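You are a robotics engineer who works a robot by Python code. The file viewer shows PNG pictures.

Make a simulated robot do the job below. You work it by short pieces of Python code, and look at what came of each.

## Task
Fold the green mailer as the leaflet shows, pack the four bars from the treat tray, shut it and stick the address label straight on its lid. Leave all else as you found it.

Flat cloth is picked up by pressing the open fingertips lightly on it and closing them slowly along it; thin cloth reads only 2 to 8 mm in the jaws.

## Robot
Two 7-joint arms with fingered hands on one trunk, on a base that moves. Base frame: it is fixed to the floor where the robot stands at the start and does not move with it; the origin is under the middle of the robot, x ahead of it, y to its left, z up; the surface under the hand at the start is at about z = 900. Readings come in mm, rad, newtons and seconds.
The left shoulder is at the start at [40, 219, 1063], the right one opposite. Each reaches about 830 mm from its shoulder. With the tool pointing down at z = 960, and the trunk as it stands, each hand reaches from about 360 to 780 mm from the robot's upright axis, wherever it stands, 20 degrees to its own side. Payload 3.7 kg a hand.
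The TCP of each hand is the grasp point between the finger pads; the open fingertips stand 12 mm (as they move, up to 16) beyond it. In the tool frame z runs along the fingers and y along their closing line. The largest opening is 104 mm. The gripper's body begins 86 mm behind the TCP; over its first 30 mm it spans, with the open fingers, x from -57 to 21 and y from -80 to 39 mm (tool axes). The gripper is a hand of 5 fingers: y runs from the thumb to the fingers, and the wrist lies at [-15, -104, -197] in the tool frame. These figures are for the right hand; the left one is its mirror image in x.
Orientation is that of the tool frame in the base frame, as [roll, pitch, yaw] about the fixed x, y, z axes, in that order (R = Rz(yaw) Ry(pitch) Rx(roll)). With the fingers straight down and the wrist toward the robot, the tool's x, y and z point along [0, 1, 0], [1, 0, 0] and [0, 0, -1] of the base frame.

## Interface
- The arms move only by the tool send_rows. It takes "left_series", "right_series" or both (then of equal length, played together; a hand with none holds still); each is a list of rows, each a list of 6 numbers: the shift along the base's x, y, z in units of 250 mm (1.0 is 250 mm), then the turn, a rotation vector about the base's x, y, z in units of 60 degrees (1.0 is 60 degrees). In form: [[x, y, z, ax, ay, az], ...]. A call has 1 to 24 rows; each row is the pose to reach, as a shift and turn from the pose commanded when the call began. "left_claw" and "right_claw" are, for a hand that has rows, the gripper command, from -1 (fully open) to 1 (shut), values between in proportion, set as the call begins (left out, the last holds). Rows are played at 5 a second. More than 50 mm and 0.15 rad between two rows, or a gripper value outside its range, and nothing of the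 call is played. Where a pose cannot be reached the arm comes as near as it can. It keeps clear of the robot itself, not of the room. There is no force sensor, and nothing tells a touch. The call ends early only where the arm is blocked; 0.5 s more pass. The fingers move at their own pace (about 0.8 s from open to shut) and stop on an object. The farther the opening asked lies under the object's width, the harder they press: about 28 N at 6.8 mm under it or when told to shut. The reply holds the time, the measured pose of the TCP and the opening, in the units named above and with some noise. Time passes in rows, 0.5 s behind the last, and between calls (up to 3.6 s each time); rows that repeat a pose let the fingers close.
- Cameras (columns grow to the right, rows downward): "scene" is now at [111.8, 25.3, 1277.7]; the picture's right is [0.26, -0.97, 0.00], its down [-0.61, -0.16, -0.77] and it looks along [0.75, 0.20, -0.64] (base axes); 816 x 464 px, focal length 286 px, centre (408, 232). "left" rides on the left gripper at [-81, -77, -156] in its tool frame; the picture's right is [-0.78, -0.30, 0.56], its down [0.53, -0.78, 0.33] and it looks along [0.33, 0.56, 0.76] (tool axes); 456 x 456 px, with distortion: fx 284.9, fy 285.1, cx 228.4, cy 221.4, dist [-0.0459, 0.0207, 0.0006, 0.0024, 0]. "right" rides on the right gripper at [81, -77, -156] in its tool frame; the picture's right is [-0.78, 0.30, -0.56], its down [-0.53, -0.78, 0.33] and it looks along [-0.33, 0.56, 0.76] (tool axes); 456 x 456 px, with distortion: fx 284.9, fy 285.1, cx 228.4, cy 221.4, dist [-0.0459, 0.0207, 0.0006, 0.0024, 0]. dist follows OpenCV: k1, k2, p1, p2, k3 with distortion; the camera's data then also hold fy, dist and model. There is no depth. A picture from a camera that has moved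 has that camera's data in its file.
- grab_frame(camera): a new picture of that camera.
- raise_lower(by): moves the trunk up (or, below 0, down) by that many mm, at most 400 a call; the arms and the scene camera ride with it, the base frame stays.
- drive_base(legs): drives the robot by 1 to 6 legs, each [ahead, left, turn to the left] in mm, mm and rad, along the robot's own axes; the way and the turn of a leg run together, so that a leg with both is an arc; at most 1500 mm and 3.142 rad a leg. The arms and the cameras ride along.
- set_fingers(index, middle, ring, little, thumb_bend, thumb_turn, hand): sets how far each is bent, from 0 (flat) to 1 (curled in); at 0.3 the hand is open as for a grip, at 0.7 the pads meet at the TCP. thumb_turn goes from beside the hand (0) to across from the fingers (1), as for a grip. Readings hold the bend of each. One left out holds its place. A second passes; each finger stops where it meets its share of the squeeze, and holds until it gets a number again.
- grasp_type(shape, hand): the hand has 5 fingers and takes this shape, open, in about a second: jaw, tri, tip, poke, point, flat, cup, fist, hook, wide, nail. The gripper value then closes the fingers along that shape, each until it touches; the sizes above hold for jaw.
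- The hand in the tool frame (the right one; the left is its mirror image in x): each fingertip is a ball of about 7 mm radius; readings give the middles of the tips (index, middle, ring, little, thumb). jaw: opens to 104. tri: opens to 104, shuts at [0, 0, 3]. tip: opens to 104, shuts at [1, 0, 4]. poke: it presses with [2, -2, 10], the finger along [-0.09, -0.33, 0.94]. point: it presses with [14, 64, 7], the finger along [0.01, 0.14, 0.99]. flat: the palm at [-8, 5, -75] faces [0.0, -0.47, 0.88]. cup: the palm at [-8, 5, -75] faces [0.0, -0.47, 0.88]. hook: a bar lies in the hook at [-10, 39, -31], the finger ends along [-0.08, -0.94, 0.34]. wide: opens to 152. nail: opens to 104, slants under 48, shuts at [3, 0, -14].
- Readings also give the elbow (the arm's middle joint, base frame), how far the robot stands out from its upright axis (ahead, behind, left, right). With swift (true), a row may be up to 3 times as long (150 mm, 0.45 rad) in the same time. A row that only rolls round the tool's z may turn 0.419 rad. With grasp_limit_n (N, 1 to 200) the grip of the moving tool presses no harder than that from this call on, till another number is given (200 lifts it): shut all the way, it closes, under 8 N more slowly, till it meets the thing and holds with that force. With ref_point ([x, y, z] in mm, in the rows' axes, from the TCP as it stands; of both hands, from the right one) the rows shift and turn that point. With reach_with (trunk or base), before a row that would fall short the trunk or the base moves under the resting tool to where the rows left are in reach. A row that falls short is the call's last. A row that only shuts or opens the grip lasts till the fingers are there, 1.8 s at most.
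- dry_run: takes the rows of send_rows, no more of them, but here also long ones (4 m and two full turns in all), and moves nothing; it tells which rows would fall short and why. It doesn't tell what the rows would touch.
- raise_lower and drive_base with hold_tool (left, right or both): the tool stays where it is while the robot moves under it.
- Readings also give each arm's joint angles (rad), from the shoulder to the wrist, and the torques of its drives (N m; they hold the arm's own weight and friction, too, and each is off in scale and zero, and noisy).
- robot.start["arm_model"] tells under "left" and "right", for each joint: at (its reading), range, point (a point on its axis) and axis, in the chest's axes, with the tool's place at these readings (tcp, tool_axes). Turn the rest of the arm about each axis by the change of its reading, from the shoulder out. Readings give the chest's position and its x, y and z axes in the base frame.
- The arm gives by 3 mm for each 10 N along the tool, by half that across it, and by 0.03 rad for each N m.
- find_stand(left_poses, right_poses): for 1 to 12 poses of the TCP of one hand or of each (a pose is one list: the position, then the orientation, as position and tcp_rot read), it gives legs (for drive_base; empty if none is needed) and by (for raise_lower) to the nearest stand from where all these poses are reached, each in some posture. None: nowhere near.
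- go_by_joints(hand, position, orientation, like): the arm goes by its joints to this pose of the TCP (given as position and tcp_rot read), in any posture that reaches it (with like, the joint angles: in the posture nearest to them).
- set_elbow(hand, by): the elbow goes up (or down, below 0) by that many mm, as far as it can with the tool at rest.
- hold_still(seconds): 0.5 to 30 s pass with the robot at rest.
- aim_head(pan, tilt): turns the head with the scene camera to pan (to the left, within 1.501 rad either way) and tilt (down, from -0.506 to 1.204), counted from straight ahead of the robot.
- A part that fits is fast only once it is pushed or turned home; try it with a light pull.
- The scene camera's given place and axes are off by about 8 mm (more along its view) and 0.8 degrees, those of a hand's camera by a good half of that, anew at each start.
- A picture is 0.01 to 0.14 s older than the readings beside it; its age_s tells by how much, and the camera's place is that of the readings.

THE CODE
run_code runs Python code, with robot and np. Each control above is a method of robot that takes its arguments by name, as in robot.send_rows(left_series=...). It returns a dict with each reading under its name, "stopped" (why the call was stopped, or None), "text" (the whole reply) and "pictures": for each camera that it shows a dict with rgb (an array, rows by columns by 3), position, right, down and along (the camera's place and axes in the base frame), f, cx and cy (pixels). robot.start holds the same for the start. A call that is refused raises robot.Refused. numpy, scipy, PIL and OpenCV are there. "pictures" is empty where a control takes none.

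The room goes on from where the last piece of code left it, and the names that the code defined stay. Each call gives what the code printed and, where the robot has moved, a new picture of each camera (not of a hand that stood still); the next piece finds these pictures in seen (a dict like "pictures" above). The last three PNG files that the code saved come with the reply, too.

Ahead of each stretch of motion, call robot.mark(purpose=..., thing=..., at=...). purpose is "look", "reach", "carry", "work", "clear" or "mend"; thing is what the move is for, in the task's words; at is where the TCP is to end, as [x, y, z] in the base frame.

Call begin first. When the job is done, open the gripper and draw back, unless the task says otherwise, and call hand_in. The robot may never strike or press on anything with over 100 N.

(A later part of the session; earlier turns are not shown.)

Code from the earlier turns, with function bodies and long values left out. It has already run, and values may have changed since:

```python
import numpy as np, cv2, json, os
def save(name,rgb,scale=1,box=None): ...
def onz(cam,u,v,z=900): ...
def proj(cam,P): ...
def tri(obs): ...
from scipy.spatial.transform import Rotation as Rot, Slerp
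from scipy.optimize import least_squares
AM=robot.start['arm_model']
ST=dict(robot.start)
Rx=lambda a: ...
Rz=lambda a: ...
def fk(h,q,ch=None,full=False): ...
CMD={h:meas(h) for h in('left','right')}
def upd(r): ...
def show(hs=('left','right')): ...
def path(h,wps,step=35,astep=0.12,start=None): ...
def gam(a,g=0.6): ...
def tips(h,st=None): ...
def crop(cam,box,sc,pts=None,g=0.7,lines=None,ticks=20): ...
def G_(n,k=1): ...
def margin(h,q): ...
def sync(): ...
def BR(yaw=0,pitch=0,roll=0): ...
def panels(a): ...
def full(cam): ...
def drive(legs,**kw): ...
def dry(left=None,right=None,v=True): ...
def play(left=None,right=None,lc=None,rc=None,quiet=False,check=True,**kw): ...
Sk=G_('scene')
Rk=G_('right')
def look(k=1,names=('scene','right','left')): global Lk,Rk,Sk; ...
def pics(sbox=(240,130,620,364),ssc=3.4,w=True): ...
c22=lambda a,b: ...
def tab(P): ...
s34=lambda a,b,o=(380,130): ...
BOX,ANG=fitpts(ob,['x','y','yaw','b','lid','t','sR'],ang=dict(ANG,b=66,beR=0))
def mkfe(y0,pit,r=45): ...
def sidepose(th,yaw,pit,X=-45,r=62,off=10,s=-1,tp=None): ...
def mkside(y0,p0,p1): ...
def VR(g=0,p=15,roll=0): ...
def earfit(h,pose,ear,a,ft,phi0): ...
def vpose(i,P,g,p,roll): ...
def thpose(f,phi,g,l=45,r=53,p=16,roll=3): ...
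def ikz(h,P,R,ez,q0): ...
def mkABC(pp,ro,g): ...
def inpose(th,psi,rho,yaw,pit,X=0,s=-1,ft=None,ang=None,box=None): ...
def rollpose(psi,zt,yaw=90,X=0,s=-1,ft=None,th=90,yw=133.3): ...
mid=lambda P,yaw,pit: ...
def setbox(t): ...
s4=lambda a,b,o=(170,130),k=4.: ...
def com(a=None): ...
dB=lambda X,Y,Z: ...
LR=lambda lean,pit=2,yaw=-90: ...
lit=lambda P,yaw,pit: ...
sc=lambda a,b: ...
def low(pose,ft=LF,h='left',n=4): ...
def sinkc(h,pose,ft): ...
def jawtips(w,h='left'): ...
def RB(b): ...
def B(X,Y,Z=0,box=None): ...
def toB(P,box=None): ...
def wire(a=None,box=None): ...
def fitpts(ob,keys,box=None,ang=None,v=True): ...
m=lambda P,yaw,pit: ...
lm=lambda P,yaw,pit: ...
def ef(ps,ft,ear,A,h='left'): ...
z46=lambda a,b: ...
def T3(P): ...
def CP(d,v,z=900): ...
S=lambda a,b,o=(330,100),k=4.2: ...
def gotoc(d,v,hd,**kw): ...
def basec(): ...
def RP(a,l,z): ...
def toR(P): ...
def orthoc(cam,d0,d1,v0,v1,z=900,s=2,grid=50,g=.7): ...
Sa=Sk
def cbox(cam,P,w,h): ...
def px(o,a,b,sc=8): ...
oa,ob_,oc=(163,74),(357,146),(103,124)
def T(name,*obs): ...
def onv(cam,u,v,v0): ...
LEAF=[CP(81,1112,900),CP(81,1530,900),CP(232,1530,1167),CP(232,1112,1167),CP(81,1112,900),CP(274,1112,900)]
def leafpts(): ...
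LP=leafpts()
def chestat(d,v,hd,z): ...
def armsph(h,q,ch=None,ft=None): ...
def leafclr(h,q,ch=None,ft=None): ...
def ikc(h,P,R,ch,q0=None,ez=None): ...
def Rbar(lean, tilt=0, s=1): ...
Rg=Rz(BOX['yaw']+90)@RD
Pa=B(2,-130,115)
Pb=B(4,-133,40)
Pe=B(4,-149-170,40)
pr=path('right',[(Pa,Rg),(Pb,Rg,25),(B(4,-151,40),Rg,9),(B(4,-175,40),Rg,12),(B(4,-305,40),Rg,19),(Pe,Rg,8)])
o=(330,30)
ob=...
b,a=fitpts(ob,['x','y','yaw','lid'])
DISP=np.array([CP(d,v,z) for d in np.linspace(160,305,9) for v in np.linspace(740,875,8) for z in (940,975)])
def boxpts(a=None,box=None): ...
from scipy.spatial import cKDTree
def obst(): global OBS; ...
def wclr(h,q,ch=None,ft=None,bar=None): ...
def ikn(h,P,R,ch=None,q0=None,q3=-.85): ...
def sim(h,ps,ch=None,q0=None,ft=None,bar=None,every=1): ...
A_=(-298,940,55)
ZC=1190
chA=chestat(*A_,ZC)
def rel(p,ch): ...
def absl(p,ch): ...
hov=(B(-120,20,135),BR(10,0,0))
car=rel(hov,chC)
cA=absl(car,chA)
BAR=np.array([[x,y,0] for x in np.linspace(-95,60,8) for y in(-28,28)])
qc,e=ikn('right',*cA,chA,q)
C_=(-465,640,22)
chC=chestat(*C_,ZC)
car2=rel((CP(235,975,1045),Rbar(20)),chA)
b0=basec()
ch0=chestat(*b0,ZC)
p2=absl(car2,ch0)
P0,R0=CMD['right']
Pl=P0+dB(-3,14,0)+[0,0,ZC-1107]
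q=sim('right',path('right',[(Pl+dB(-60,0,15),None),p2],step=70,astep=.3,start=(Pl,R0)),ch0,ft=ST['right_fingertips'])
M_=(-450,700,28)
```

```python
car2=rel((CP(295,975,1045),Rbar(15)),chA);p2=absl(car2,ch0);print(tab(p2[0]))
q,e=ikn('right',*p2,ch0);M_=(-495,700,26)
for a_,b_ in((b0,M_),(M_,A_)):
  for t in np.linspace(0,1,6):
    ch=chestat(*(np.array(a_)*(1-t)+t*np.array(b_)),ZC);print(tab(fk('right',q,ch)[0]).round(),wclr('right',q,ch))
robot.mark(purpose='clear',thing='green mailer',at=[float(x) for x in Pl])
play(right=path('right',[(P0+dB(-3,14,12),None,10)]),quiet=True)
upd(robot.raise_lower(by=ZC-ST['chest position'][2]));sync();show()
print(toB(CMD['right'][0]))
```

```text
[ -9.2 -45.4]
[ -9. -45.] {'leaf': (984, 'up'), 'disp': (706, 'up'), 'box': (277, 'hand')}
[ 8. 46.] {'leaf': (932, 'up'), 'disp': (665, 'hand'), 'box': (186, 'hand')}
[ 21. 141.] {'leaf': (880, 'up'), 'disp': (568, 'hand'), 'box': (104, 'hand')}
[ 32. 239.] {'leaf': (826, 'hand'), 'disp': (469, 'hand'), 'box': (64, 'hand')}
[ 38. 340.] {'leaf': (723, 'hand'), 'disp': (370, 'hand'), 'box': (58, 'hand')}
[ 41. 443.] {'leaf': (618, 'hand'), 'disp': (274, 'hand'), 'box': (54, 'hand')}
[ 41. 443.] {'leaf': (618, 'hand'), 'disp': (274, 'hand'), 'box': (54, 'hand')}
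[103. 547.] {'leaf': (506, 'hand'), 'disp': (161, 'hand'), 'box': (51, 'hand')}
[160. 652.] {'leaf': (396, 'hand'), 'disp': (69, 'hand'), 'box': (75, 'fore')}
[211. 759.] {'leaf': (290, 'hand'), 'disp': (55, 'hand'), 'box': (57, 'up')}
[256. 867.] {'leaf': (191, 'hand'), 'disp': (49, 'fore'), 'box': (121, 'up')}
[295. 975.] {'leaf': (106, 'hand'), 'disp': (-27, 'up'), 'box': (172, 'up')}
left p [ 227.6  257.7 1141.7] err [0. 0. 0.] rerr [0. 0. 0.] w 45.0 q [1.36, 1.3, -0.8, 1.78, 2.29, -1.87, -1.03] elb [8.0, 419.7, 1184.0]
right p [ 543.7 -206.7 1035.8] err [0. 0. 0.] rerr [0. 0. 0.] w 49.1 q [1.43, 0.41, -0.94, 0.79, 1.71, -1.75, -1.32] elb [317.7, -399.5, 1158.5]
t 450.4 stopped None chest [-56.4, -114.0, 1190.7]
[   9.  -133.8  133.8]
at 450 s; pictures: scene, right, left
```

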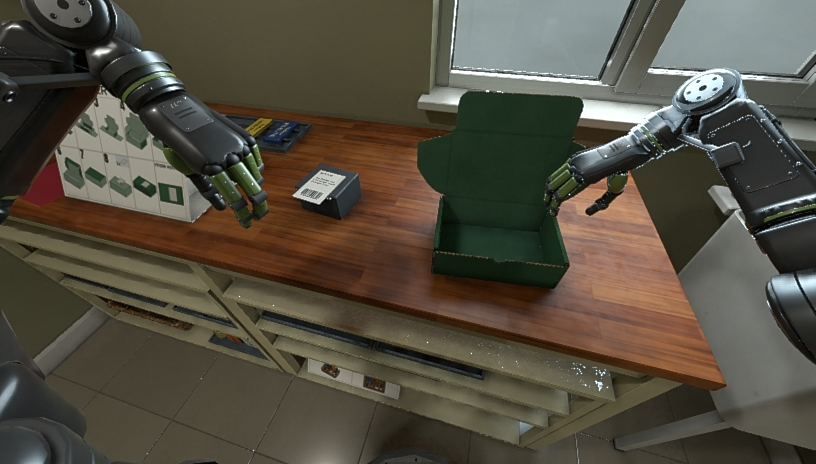

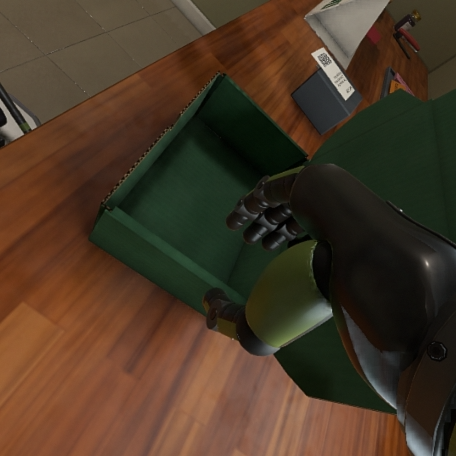

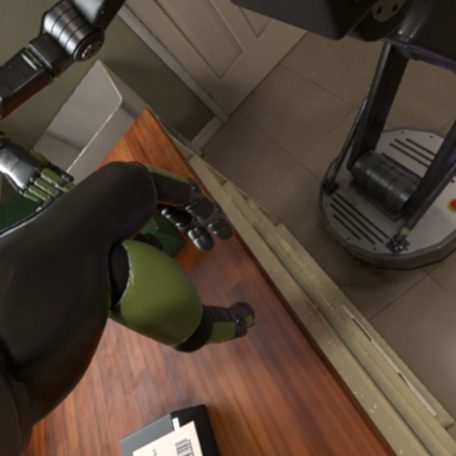

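```python
robot.mark(purpose='reach',thing='blue bar',at=[float(x) for x in CP(295,975,1045)])
P0,R0=CMD['right']
play(right=path('right',[(P0+dB(-60,-10,10),None),p2],step=40),rc=None)
q=np.array(ST['right_joint angles'])
for a_,b_ in((b0,M_),(M_,A_)):
  for t in np.linspace(0,1,6):
    ch=chestat(*(np.array(a_)*(1-t)+t*np.array(b_)),ZC);print(tab(fk('right',q,ch)[0]).round(),wclr('right',q,ch),wclr('left',ST['left_joint angles'],ch)['leaf'])
```

```text
right p [ 371.4 -523.8 1044.7] err [ 1.9  0.9 -0.3] rerr [ 0.  -0.3  0.2] w 49.1 q [0.91, 1.92, -0.92, 2.02, 1.88, -0.81, -0.59] elb [-15.1, -636.0, 1256.7]
t 453.8 stopped None chest [-59.1, -115.2, 1188.1]
[ -7. -44.] {'leaf': (984, 'up'), 'disp': (706, 'up'), 'box': (275, 'hand')} (361, 'fore')
[ 9. 48.] {'leaf': (932, 'up'), 'disp': (664, 'hand'), 'box': (185, 'hand')} (356, 'fore')
[ 23. 143.] {'leaf': (880, 'up'), 'disp': (566, 'hand'), 'box': (103, 'hand')} (357, 'hand')
[ 33. 241.] {'leaf': (824, 'hand'), 'disp': (467, 'hand'), 'box': (66, 'hand')} (380, 'hand')
[ 39. 342.] {'leaf': (721, 'hand'), 'disp': (369, 'hand'), 'box': (60, 'hand')} (401, 'hand')
[ 42. 445.] {'leaf': (616, 'hand'), 'disp': (273, 'hand'), 'box': (57, 'hand')} (443, 'hand')
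[ 42. 445.] {'leaf': (616, 'hand'), 'disp': (273, 'hand'), 'box': (57, 'hand')} (443, 'hand')
[104. 549.] {'leaf': (504, 'hand'), 'disp': (160, 'hand'), 'box': (53, 'hand')} (445, 'hand')
[161. 654.] {'leaf': (394, 'hand'), 'disp': (70, 'hand'), 'box': (98, 'hand')} (449, 'hand')
[212. 761.] {'leaf': (288, 'hand'), 'disp': (58, 'hand'), 'box': (136, 'hand')} (454, 'hand')
[256. 869.] {'leaf': (189, 'hand'), 'disp': (59, 'hand'), 'box': (157, 'fore')} (459, 'hand')
[295. 977.] {'leaf': (103, 'hand'), 'disp': (80, 'hand'), 'box': (148, 'up')} (465, 'hand')
at 454 s; pictures: scene, right
```

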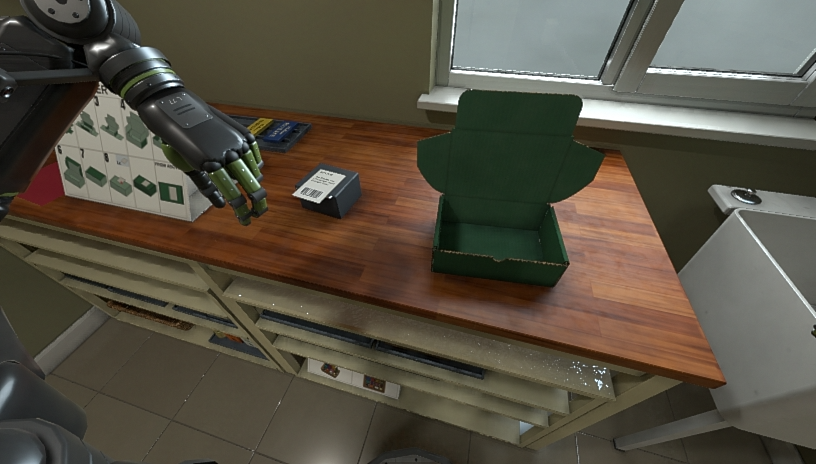

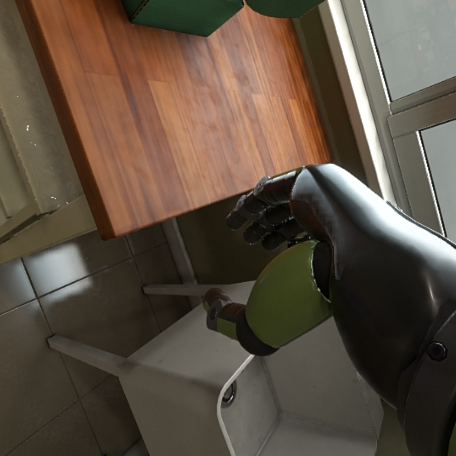

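```python
def legs(stands):
    x0,y0,h0=ST['robot x, y, heading'];L=[]
    for d,v,hd in stands:
        P=CP(d,v);h=np.radians(7.2+hd);dh=h-h0;e=Rz(-np.degrees(h0+dh/2))@np.array([P[0]-x0,P[1]-y0,0]);k=1 if abs(dh)<1e-3 else (dh/2)/np.sin(dh/2)
        L.append([float(e[0]*k),float(e[1]*k),float(dh)]);x0,y0,h0=P[0],P[1],h
    return L
print(legs([M_,A_]))
drive(legs([M_,A_]));print(basec())
upd(robot.aim_head(pan=-0.6,tilt=0.65));sync()
look(3)
Pt=CP(500,1240,925)
save('a.png',crop(Sk,cbox(Sk,Pt,110,50),6,ticks=10));save('b.png',crop(Rk,full(Rk),2.2,lines=[LEAF]));save('c.png',crop(Sk,(0,0,816,464),1.6,lines=[LEAF]+wire(),ticks=40))
```

```text
[[-42.94358983820113, 304.8092321265671, 0.4414493116621174], [308.954839437509, 55.14289611925186, 0.5061454830783555]]
base [-40.9, 405.0, 1.076] None
[-299.9  928.4   54.5]
at 460 s; pictures: scene, right, left, a.png, b.png, c.png
```

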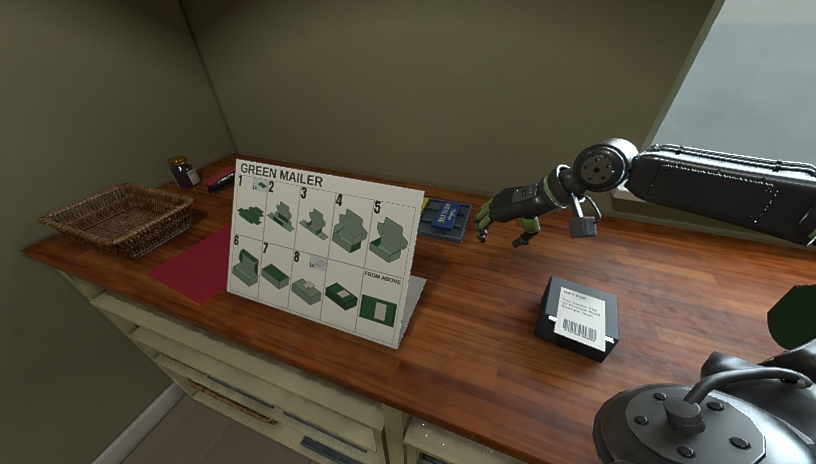

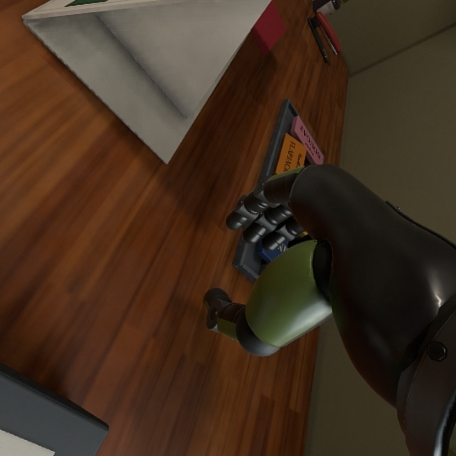

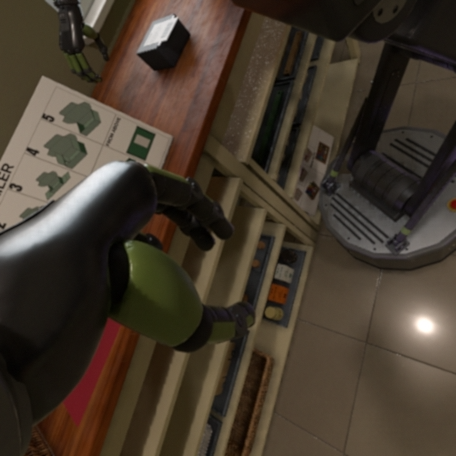

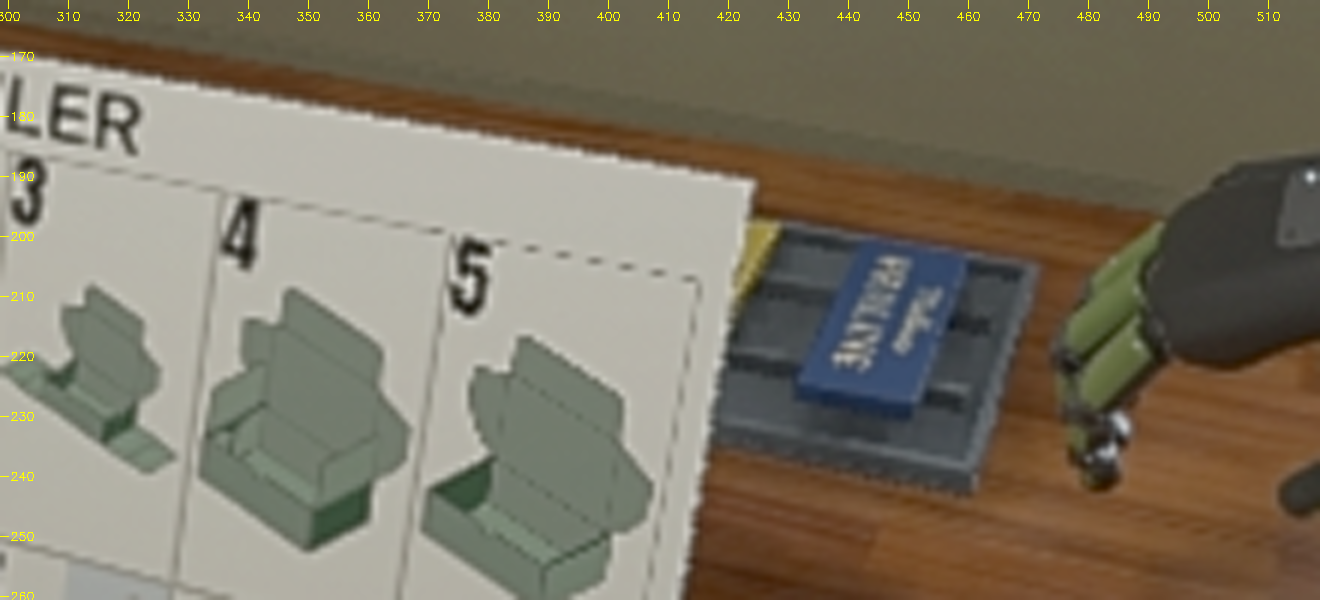

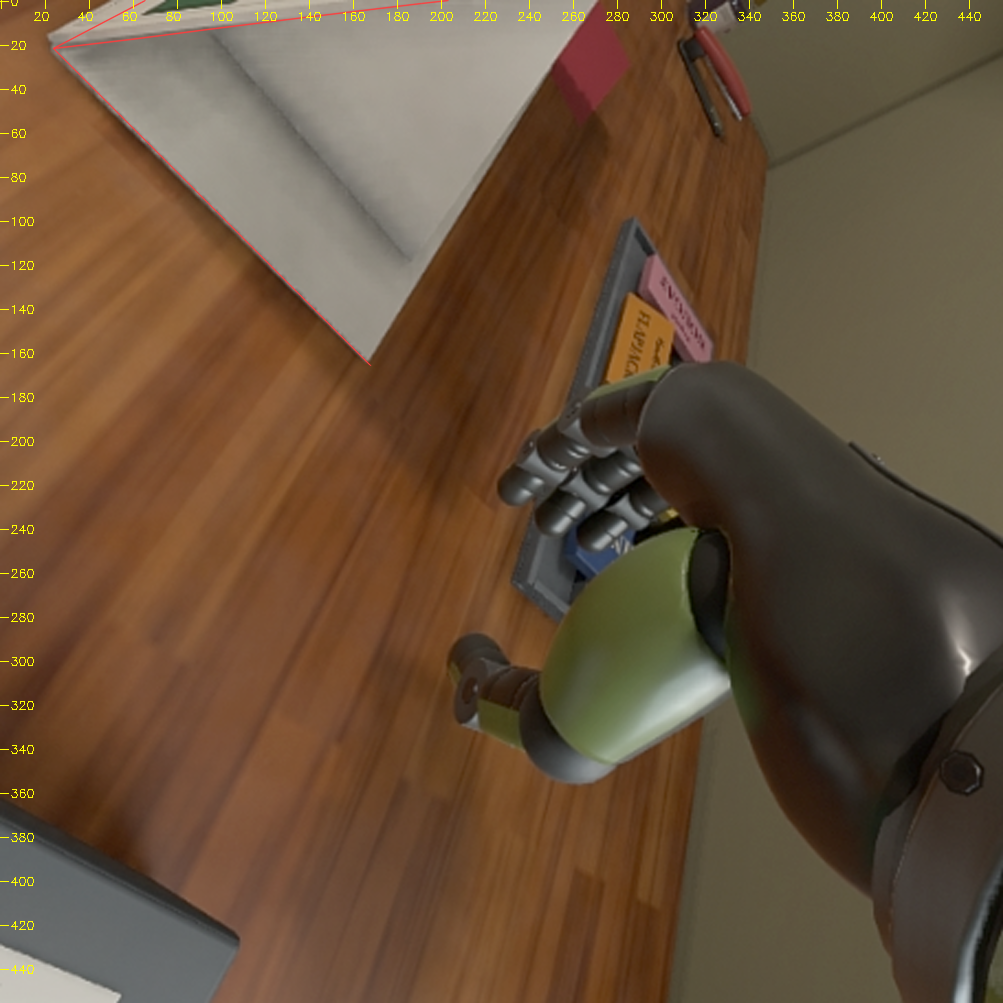

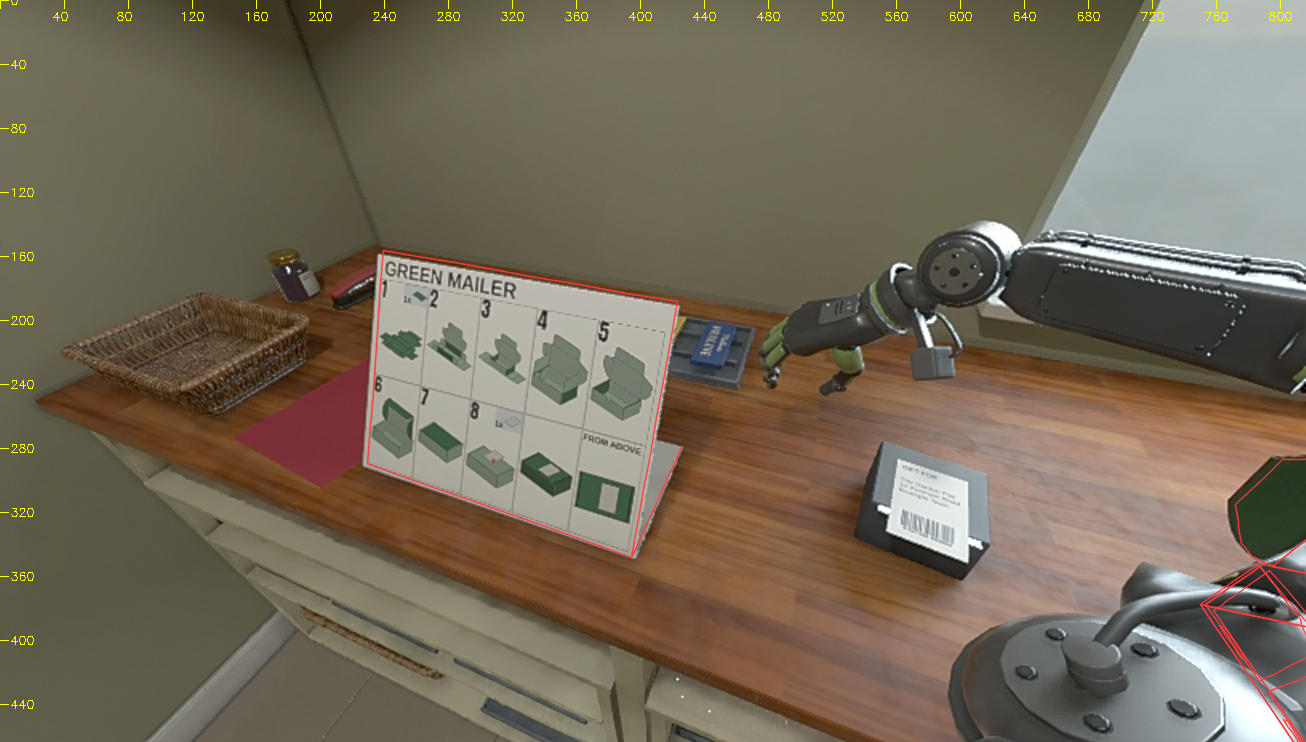

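```python
SA=G_('scene',8);RA=G_('right',6);LA=G_('left',4)
src=np.float32([(236,159.5),(424,190.5),(398,347.5),(227.3,291)]);H=cv2.getPerspectiveTransform(src,np.float32([(0,0),(1400,0),(1400,1000),(0,1000)]))
save('a.png',cv2.warpPerspective(gam(SA['rgb'],.7),H,(1400,1000),flags=cv2.INTER_CUBIC))
save('b.png',crop(SA,(410,185,485,250),14,ticks=10));save('c.png',crop(RA,(220,90,340,290),6,ticks=10))
```

```text
at 460 s; pictures: a.png, b.png, c.png
```

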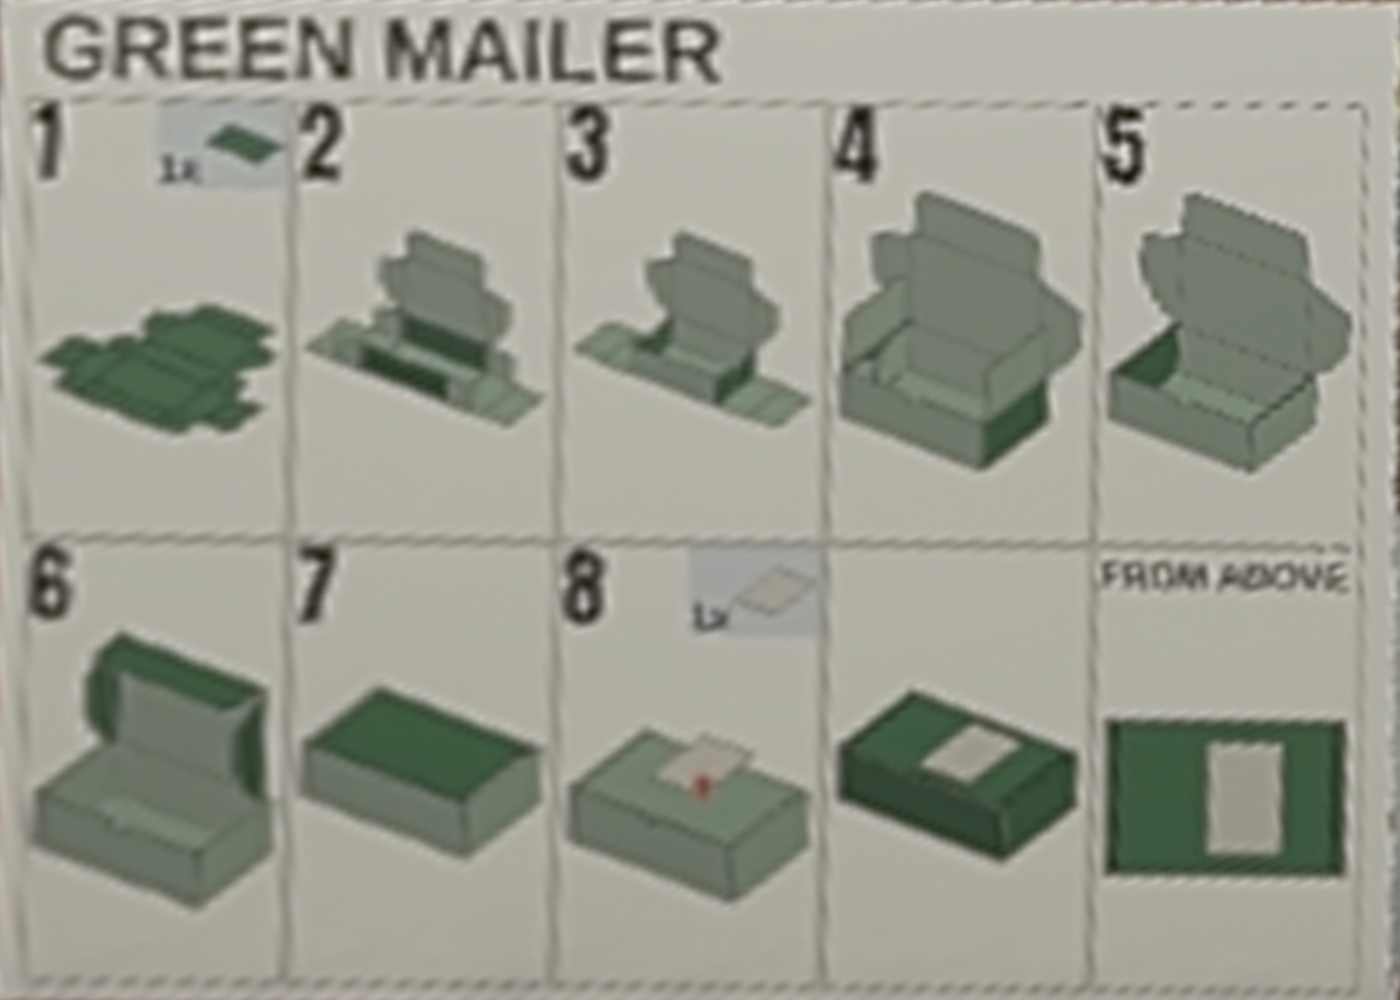

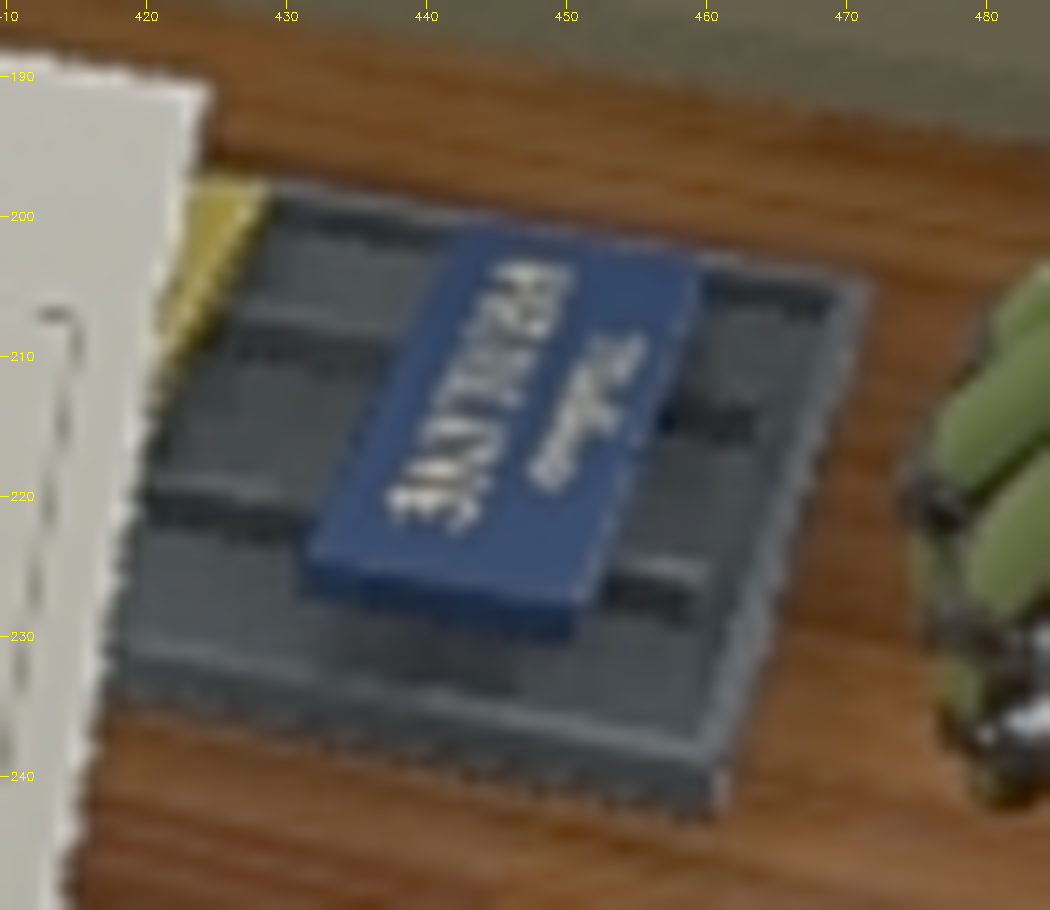

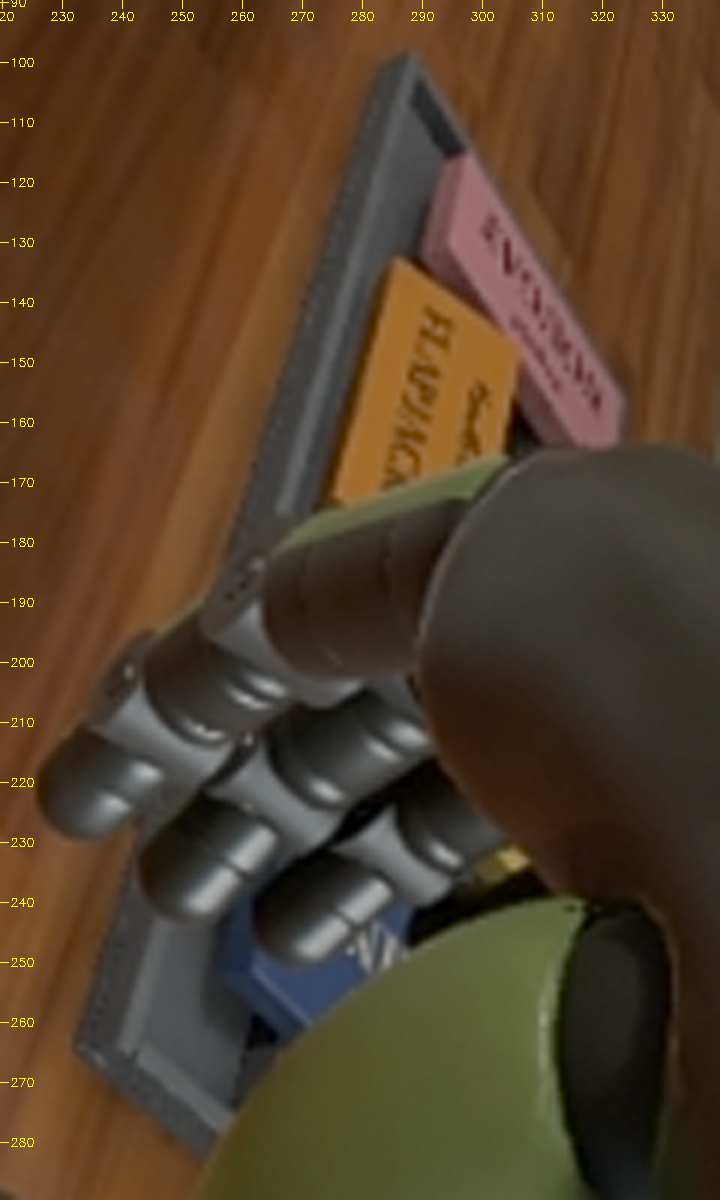

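```python
o1=(410,185);o2=(220,90)
s14=lambda a,b:px(o1,a,b,14);r6=lambda a,b:px(o2,a,b,6)
def T2(n,*obs):
    X,e=tri(obs);print(n,tab(X).round(1),X[2].round(1),e);return X
T2('tray FRb',(SA,*s14(722,818)),(RA,*r6(76,1048)))
T2('blue FRt',(SA,*s14(585,600)),(RA,*r6(250,968)))
T2('blue FRb',(SA,*s14(572,642)),(RA,*r6(218,975)))
print('trayFRb z900',tab(onz(SA,*s14(722,818),900)),tab(onz(RA,*r6(76,1048),900)),'FLb',tab(onz(RA,*r6(378,58),900)))
for z in(925,930,935):
    print(z,'blue',[tab(onz(SA,*s14(*p),z)).round() for p in((303,555),(585,600),(708,255),(462,220))],tab(onz(RA,*r6(250,968),z)).round(),'yelBR',tab(onz(SA,*s14(268,183),z)).round())
    print('  pink',[tab(onz(RA,*r6(*p),z)).round() for p in((468,155),(445,228),(625,405))])
for z in(912,918):print('ribs',z,[tab(onz(SA,*s14(*p),z)).round() for p in((700,570),(160,480),(760,395),(240,305))])
for z in(912,918,924,930,936):print('or',z,[tab(onz(RA,*r6(*p),z)).round() for p in((402,258),(335,497),(518,345),(507,450))])
```

```text
tray FRb [ 428.  1060.2] 907.1 [0.3, 0.3]
blue FRt [ 452.7 1096.1] 932.6 [0.8, 0.8]
blue FRb [ 456.8 1098.6] 918.9 [0.6, 0.6]
trayFRb z900 [ 436.3 1061.3] [ 435.  1065.2] FLb [ 418.9 1498.6]
925 blue [array([ 459., 1157.]), array([ 464., 1098.]), array([ 604., 1104.]), array([ 600., 1161.])] [ 460. 1102.] yelBR [ 600. 1209.]
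  pink [array([ 456., 1465.]), array([ 454., 1417.]), array([ 591., 1472.])]
930 blue [array([ 453., 1155.]), array([ 458., 1097.]), array([ 596., 1103.]), array([ 592., 1159.])] [ 454. 1098.] yelBR [ 592. 1206.]
  pink [array([ 450., 1454.]), array([ 449., 1406.]), array([ 583., 1460.])]
935 blue [array([ 446., 1153.]), array([ 451., 1096.]), array([ 588., 1102.]), array([ 583., 1157.])] [ 449. 1093.] yelBR [ 584. 1204.]
  pink [array([ 444., 1442.]), array([ 443., 1395.]), array([ 575., 1448.])]
ribs 912 [array([ 501., 1081.]), array([ 493., 1199.]), array([ 571., 1084.]), array([ 566., 1204.])]
ribs 918 [array([ 492., 1080.]), array([ 485., 1196.]), array([ 562., 1082.]), array([ 557., 1201.])]
or 912 [array([ 451., 1403.]), array([ 454., 1278.]), array([ 528., 1444.]), array([ 536., 1390.])]
or 918 [array([ 445., 1391.]), array([ 447., 1269.]), array([ 520., 1432.]), array([ 528., 1378.])]
or 924 [array([ 439., 1379.]), array([ 441., 1260.]), array([ 512., 1419.]), array([ 520., 1367.])]
or 930 [array([ 432., 1367.]), array([ 435., 1251.]), array([ 504., 1406.]), array([ 512., 1355.])]
or 936 [array([ 426., 1355.]), array([ 428., 1242.]), array([ 496., 1393.]), array([ 503., 1343.])]
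at 460 s; pictures: none, as the robot has not moved
```

```python
def W(w): return float(1-2*w/104)
Rb=Rz(2)@Rbar(20);Pg=CP(509,1127.5,930.5)
pr=path('right',[(CP(440,1085,1020),Rb),(Pg+[0,0,45],Rb)],step=38)
sim('right',pr+[(Pg,Rb)],every=2);print(dry(None,pr+[(Pg,Rb)]))
robot.mark(purpose='reach',thing='blue bar',at=[float(x) for x in Pg])
upd(robot.grasp_type(shape='tri',hand='right'))
play(right=pr,rc=W(77))
print(ST['right_fingertips']);print([np.r_[tab(t),t[2]].round(1) for t in tips('right')])
look(3)
def barw(d0,d1,v0,v1,z0,z1,yaw=0):
    c=CP((d0+d1)/2,(v0+v1)/2,0);R=Rz(7.2+yaw);l=(d1-d0)/2;w=(v1-v0)/2
    return [[c+R@[x,y,z] for x,y in((-l,-w),(l,-w),(l,w),(-l,w),(-l,-w))] for z in(z0,z1)]
bw=barw(453,591,1099,1156,918.5,932,2)+barw(451,589,1202,1254,918.5,932,1)
save('a.png',crop(Sk,(400,150,540,260),7,lines=bw));save('b.png',crop(Rk,full(Rk),2.2,lines=bw))
```

```text
[319. 981.] 1040.0 e0 m0.58(4) sw380 elb [137. 619.] 1237.0 {'leaf': (113, 'hand'), 'disp': (78, 'hand'), 'box': (124, 'up')}
[ 367. 1023.] 1032.0 e0 m0.80(4) sw430 elb [176. 666.] 1188.0 {'leaf': (124, 'hand'), 'disp': (123, 'hand'), 'box': (91, 'up')}
[ 416. 1064.] 1024.0 e0 m0.93(6) sw482 elb [201. 724.] 1157.0 {'leaf': (119, 'hand'), 'disp': (127, 'up'), 'box': (113, 'up')}
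[ 463. 1099.] 1005.0 e0 m0.91(6) sw535 elb [214. 785.] 1138.0 {'leaf': (117, 'hand'), 'disp': (108, 'up'), 'box': (164, 'up')}
[ 509. 1127.] 976.0 e0 m0.65(4) sw588 elb [216. 860.] 1136.0 {'leaf': (145, 'hand'), 'disp': (106, 'up'), 'box': (238, 'up')}
[ 509. 1127.] 930.0 e0 m0.61(4) sw591 elb [212. 863.] 1119.0 {'leaf': (156, 'fore'), 'disp': (89, 'up'), 'box': (240, 'up')}
every row is in reach
True
right p [738.4 705.3 976. ] err [1.7 1.4 0.5] rerr [ 0.   0.2 -0.1] w 78.5 q [1.23, 0.87, -0.73, 0.68, 1.38, -1.13, -1.16] elb [478.2, 405.9, 1130.9]
t 463.3 stopped None chest [-37.8, 404.7, 1188.4]
[[8.3, 45.2, 4.8], [-9.3, 44.6, 3.8], [-24.6, -7.0, -54.9], [-35.9, -8.4, -60.3], [0.4, -46.7, 3.0]]
[array([ 503.2, 1173.7,  968.7]), array([ 519.5, 1173.6,  975.6]), array([ 515.7, 1121.7, 1036. ]), array([ 524.5, 1120.6, 1044.9]), array([ 513., 1082.,  973.])]
at 463 s; pictures: scene, right, a.png, b.png
```

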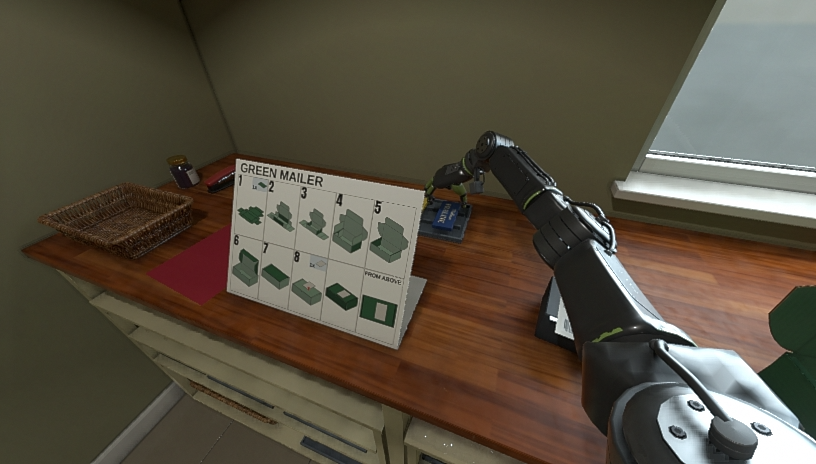

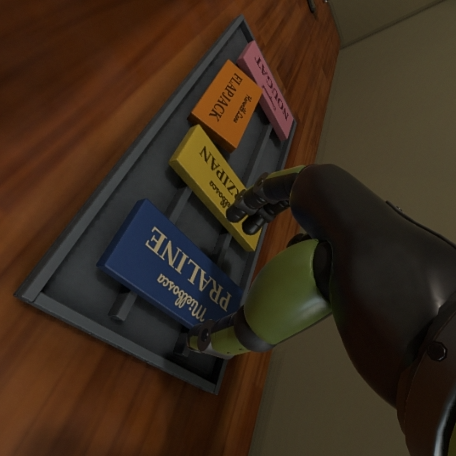

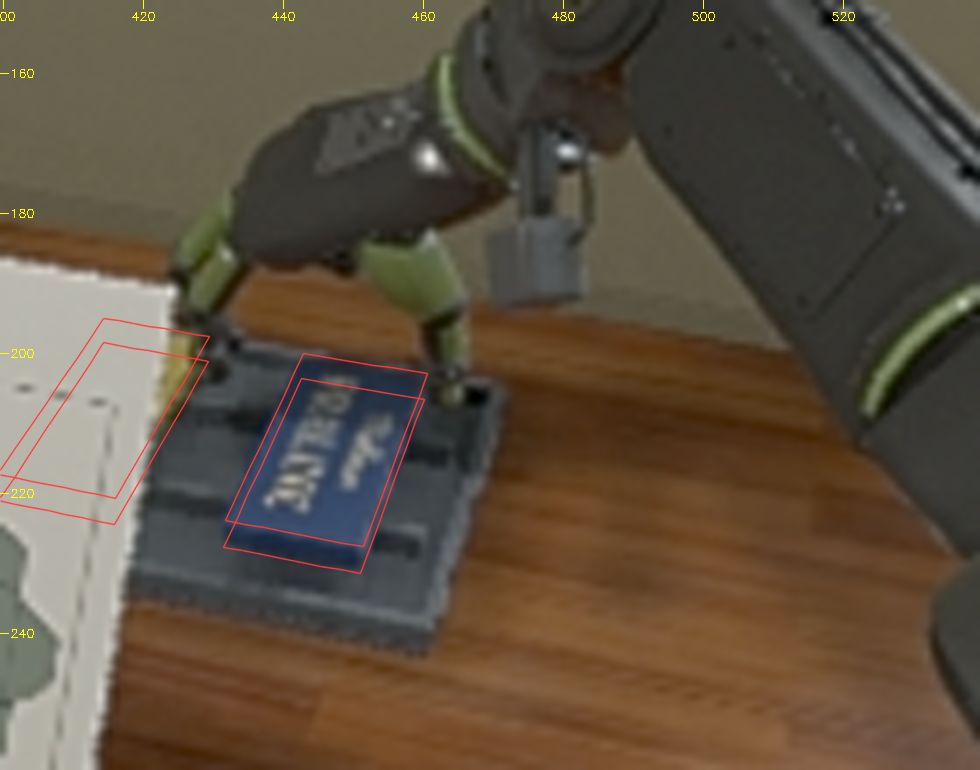

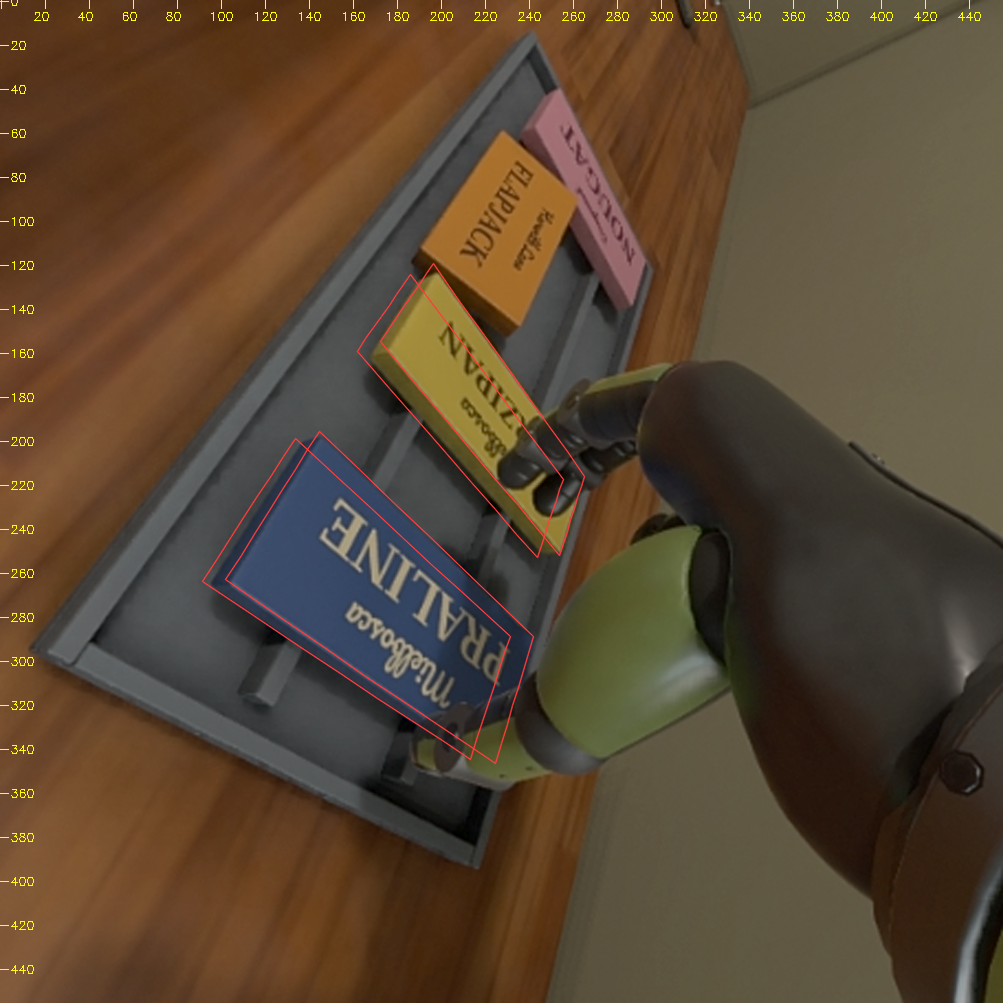

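```python
RB1=Rk
save('a.png',crop(RB1,(150,10,310,200),6,ticks=10));save('b.png',crop(RB1,(60,170,260,400),5,ticks=10))
T2('tray FRb',(SA,*s14(722,818)),(RA,*r6(76,1048)),(RB1,*c22(29,650)))
T2('blue FRt',(SA,*s14(585,600)),(RA,*r6(250,968)),(RB1,*c22(222,582)))
T2('blue FLt',(SA,*s14(303,555)),(RB1,*c22(320,439)))
T2('or FL',(RA,*r6(402,258)),(RB1,*c22(503,131)))
T2('or BL',(RA,*r6(518,345)),(RB1,*c22(577,197)))
T2('pink FL',(RA,*r6(468,155)),(RB1,*c22(555,90)))
T2('pink BL',(RA,*r6(625,405)),(RB1,*c22(647,265)))
```

```text
tray FRb [ 431.8 1061.5] 904.0 [0.9, 1.2, 0.7]
blue FRt [ 453.4 1096. ] 932.2 [0.8, 0.9, 0.6]
blue FLt [ 456.1 1155.3] 927.2 [0.4, 0.4]
or FL [ 444.2 1389.2] 918.6 [0.1, 0.1]
or BL [ 496.4 1393.3] 936.6 [0.6, 0.6]
pink FL [ 450.6 1454.6] 929.0 [0.5, 0.5]
pink BL [ 586.6 1465.3] 928.1 [0.3, 0.3]
at 463 s; pictures: a.png, b.png
```

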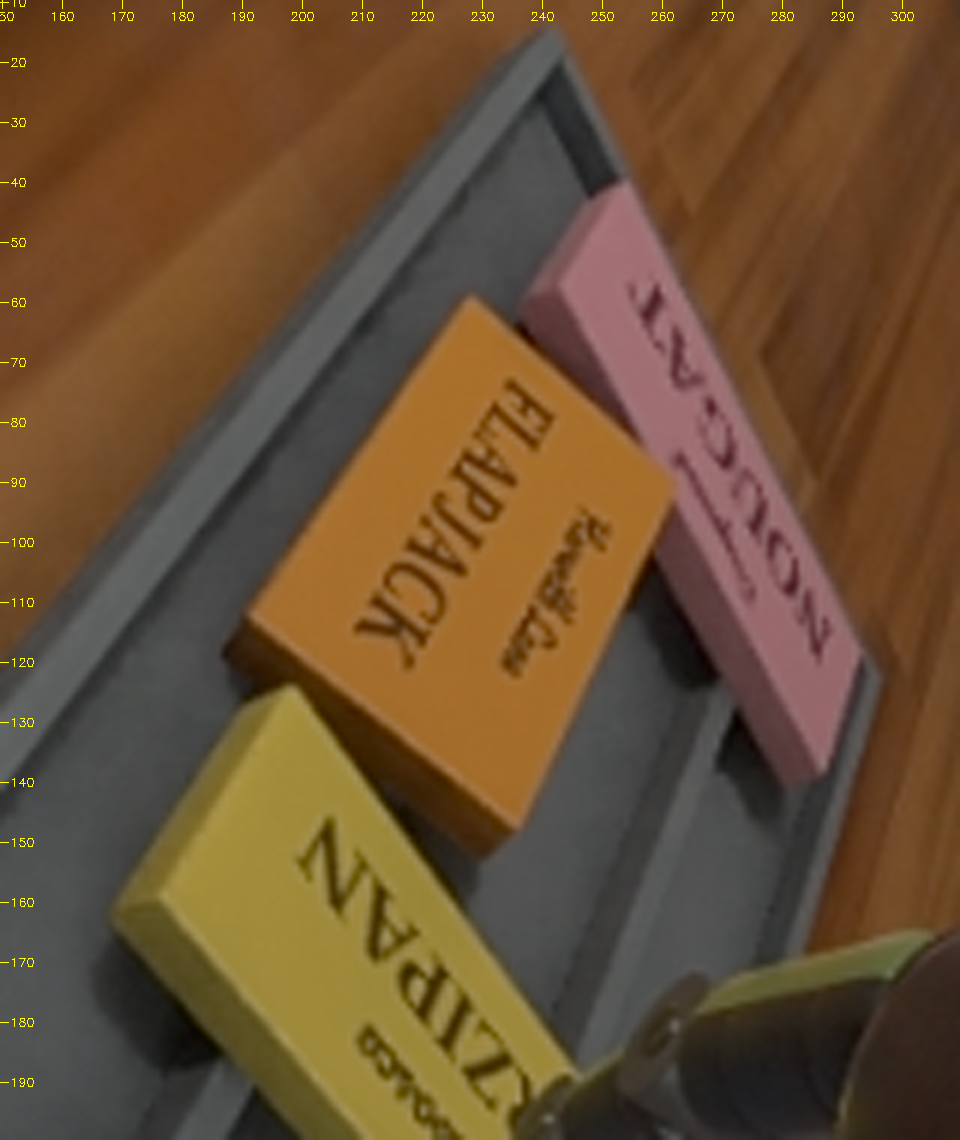

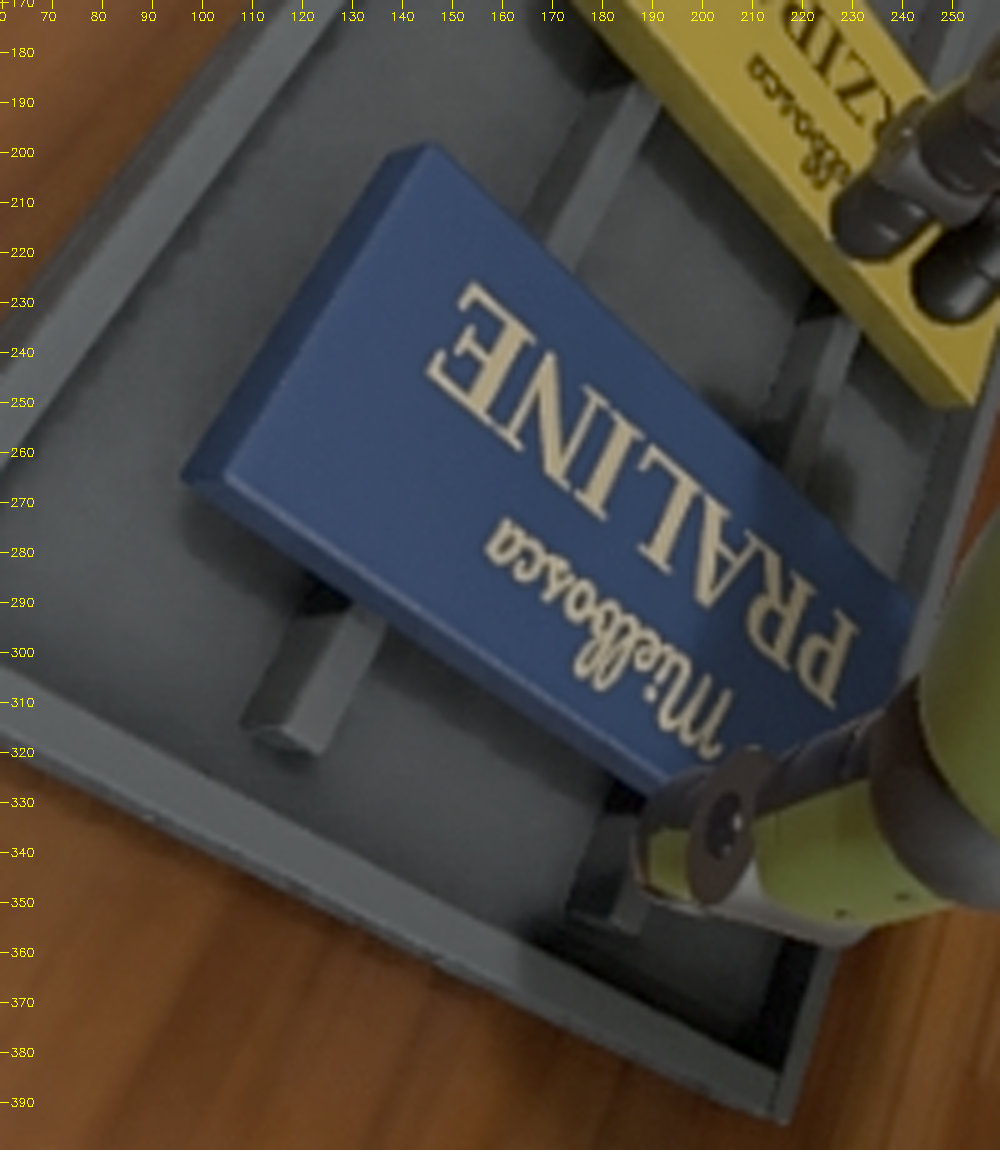

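```python
a6=lambda a,b:px((150,10),a,b,6);b5=lambda a,b:px((60,170),a,b,5)
def barP(p,s): # p: d,v,ztop,yaw,tiltx,L,W,T ; s: signs (along length, across, top 0/bottom 1)
    R=Rz(7.2+p[3])@Rx(p[4]);return CP(p[0],p[1],p[2])+R@np.array([s[0]*p[5]/2,s[1]*p[6]/2,-s[2]*p[7]])
def fitbar(p0,ob,fix=(4,),pw=.02):
    p0=np.array(p0,float);w=np.full(8,pw);w[list(fix)]=10
    f=lambda p:np.r_[np.concatenate([proj(c,barP(p,s))[0]-np.array(uv) for c,s,uv in ob]),w*(p-p0)]
    s=least_squares(f,p0,loss='soft_l1');print(s.x.round(1),'res',np.abs(s.fun[:-8]).max().round(1));return s.x
def barl(p): return [[barP(p,(x,y,z)) for x,y in((-1,-1),(1,-1),(1,1),(-1,1),(-1,-1))] for z in(0,1)]
BL=fitbar([521,1128,930,2,0,138,58,12],[(SA,(-1,1,0),s14(303,555)),(SA,(-1,-1,0),s14(585,600)),(SA,(1,-1,0),s14(708,255)),(SA,(1,1,0),s14(462,220)),(SA,(-1,-1,1),s14(572,642)),(RA,(-1,-1,0),r6(250,968)),(RA,(-1,-1,1),r6(218,975)),(RB1,(-1,-1,0),b5(222,475)),(RB1,(-1,-1,1),b5(181,473)),(RB1,(-1,1,0),b5(434,141)),(RB1,(-1,1,1),b5(392,150))])
PK=fitbar([520,1435,929,3,0,136,48,12],[(RA,(-1,1,0),r6(468,155)),(RA,(-1,-1,0),r6(445,228)),(RA,(1,1,0),r6(625,405)),(RA,(-1,-1,1),r6(421,245)),(RB1,(-1,1,0),a6(625,180)),(RB1,(-1,-1,0),a6(556,290)),(RB1,(-1,-1,1),a6(520,308)),(RB1,(1,1,0),a6(862,650)),(RB1,(1,-1,0),a6(826,780)),(RB1,(1,-1,1),a6(788,788))])
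YE=fitbar([520,1228,929,1,0,138,52,12],[(SA,(1,-1,0),s14(268,183)),(Sa,(-1,1,0),px(oa,503,283)),(RB1,(-1,1,0),a6(294,683)),(RB1,(-1,-1,0),a6(160,897)),(RB1,(-1,-1,1),a6(110,910)),(RB1,(-1,1,1),a6(250,697)),(RB1,(1,-1,0),b5(975,405)),(RB1,(1,-1,1),b5(932,407))],fix=(4,2))
OR=fitbar([470,1335,927,90,-18,115,55,12],[(RA,(1,1,0),r6(402,258)),(RA,(1,-1,0),r6(518,345)),(RB1,(1,1,0),a6(470,293)),(RB1,(1,-1,0),a6(680,482)),(RB1,(-1,1,0),a6(247,617)),(RB1,(-1,1,1),a6(222,655)),(RB1,(-1,-1,0),a6(517,830)),(RB1,(-1,-1,1),a6(484,860))],fix=())
for z in (915,917):print('rib',[tab(onz(RB1,*b5(*p),z)).round() for p in((280,730),(320,755),(580,258),(548,238),(640,930),(612,910))])
save('a.png',crop(RB1,(0,0,320,410),3,lines=barl(BL)+barl(PK)+barl(YE)+barl(OR)))
```

```text
[ 525.4 1128.7  929.     1.7    0.   139.3   57.5   10.2] res 0.7
[ 519.9 1438.7  927.     2.     0.   133.4   54.9   10.1] res 1.6
[ 524.2 1232.   929.     1.6    0.   135.6   52.4   10.1] res 0.9
[ 471.9 1330.2  928.5   91.9  -20.8  120.2   56.7   10. ] res 1.0
rib [array([ 490., 1079.]), array([ 498., 1079.]), array([ 495., 1169.]), array([ 488., 1167.]), array([ 570., 1082.]), array([ 562., 1083.])]
rib [array([ 489., 1079.]), array([ 497., 1079.]), array([ 494., 1168.]), array([ 487., 1166.]), array([ 568., 1082.]), array([ 560., 1082.])]
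at 463 s; pictures: a.png
```

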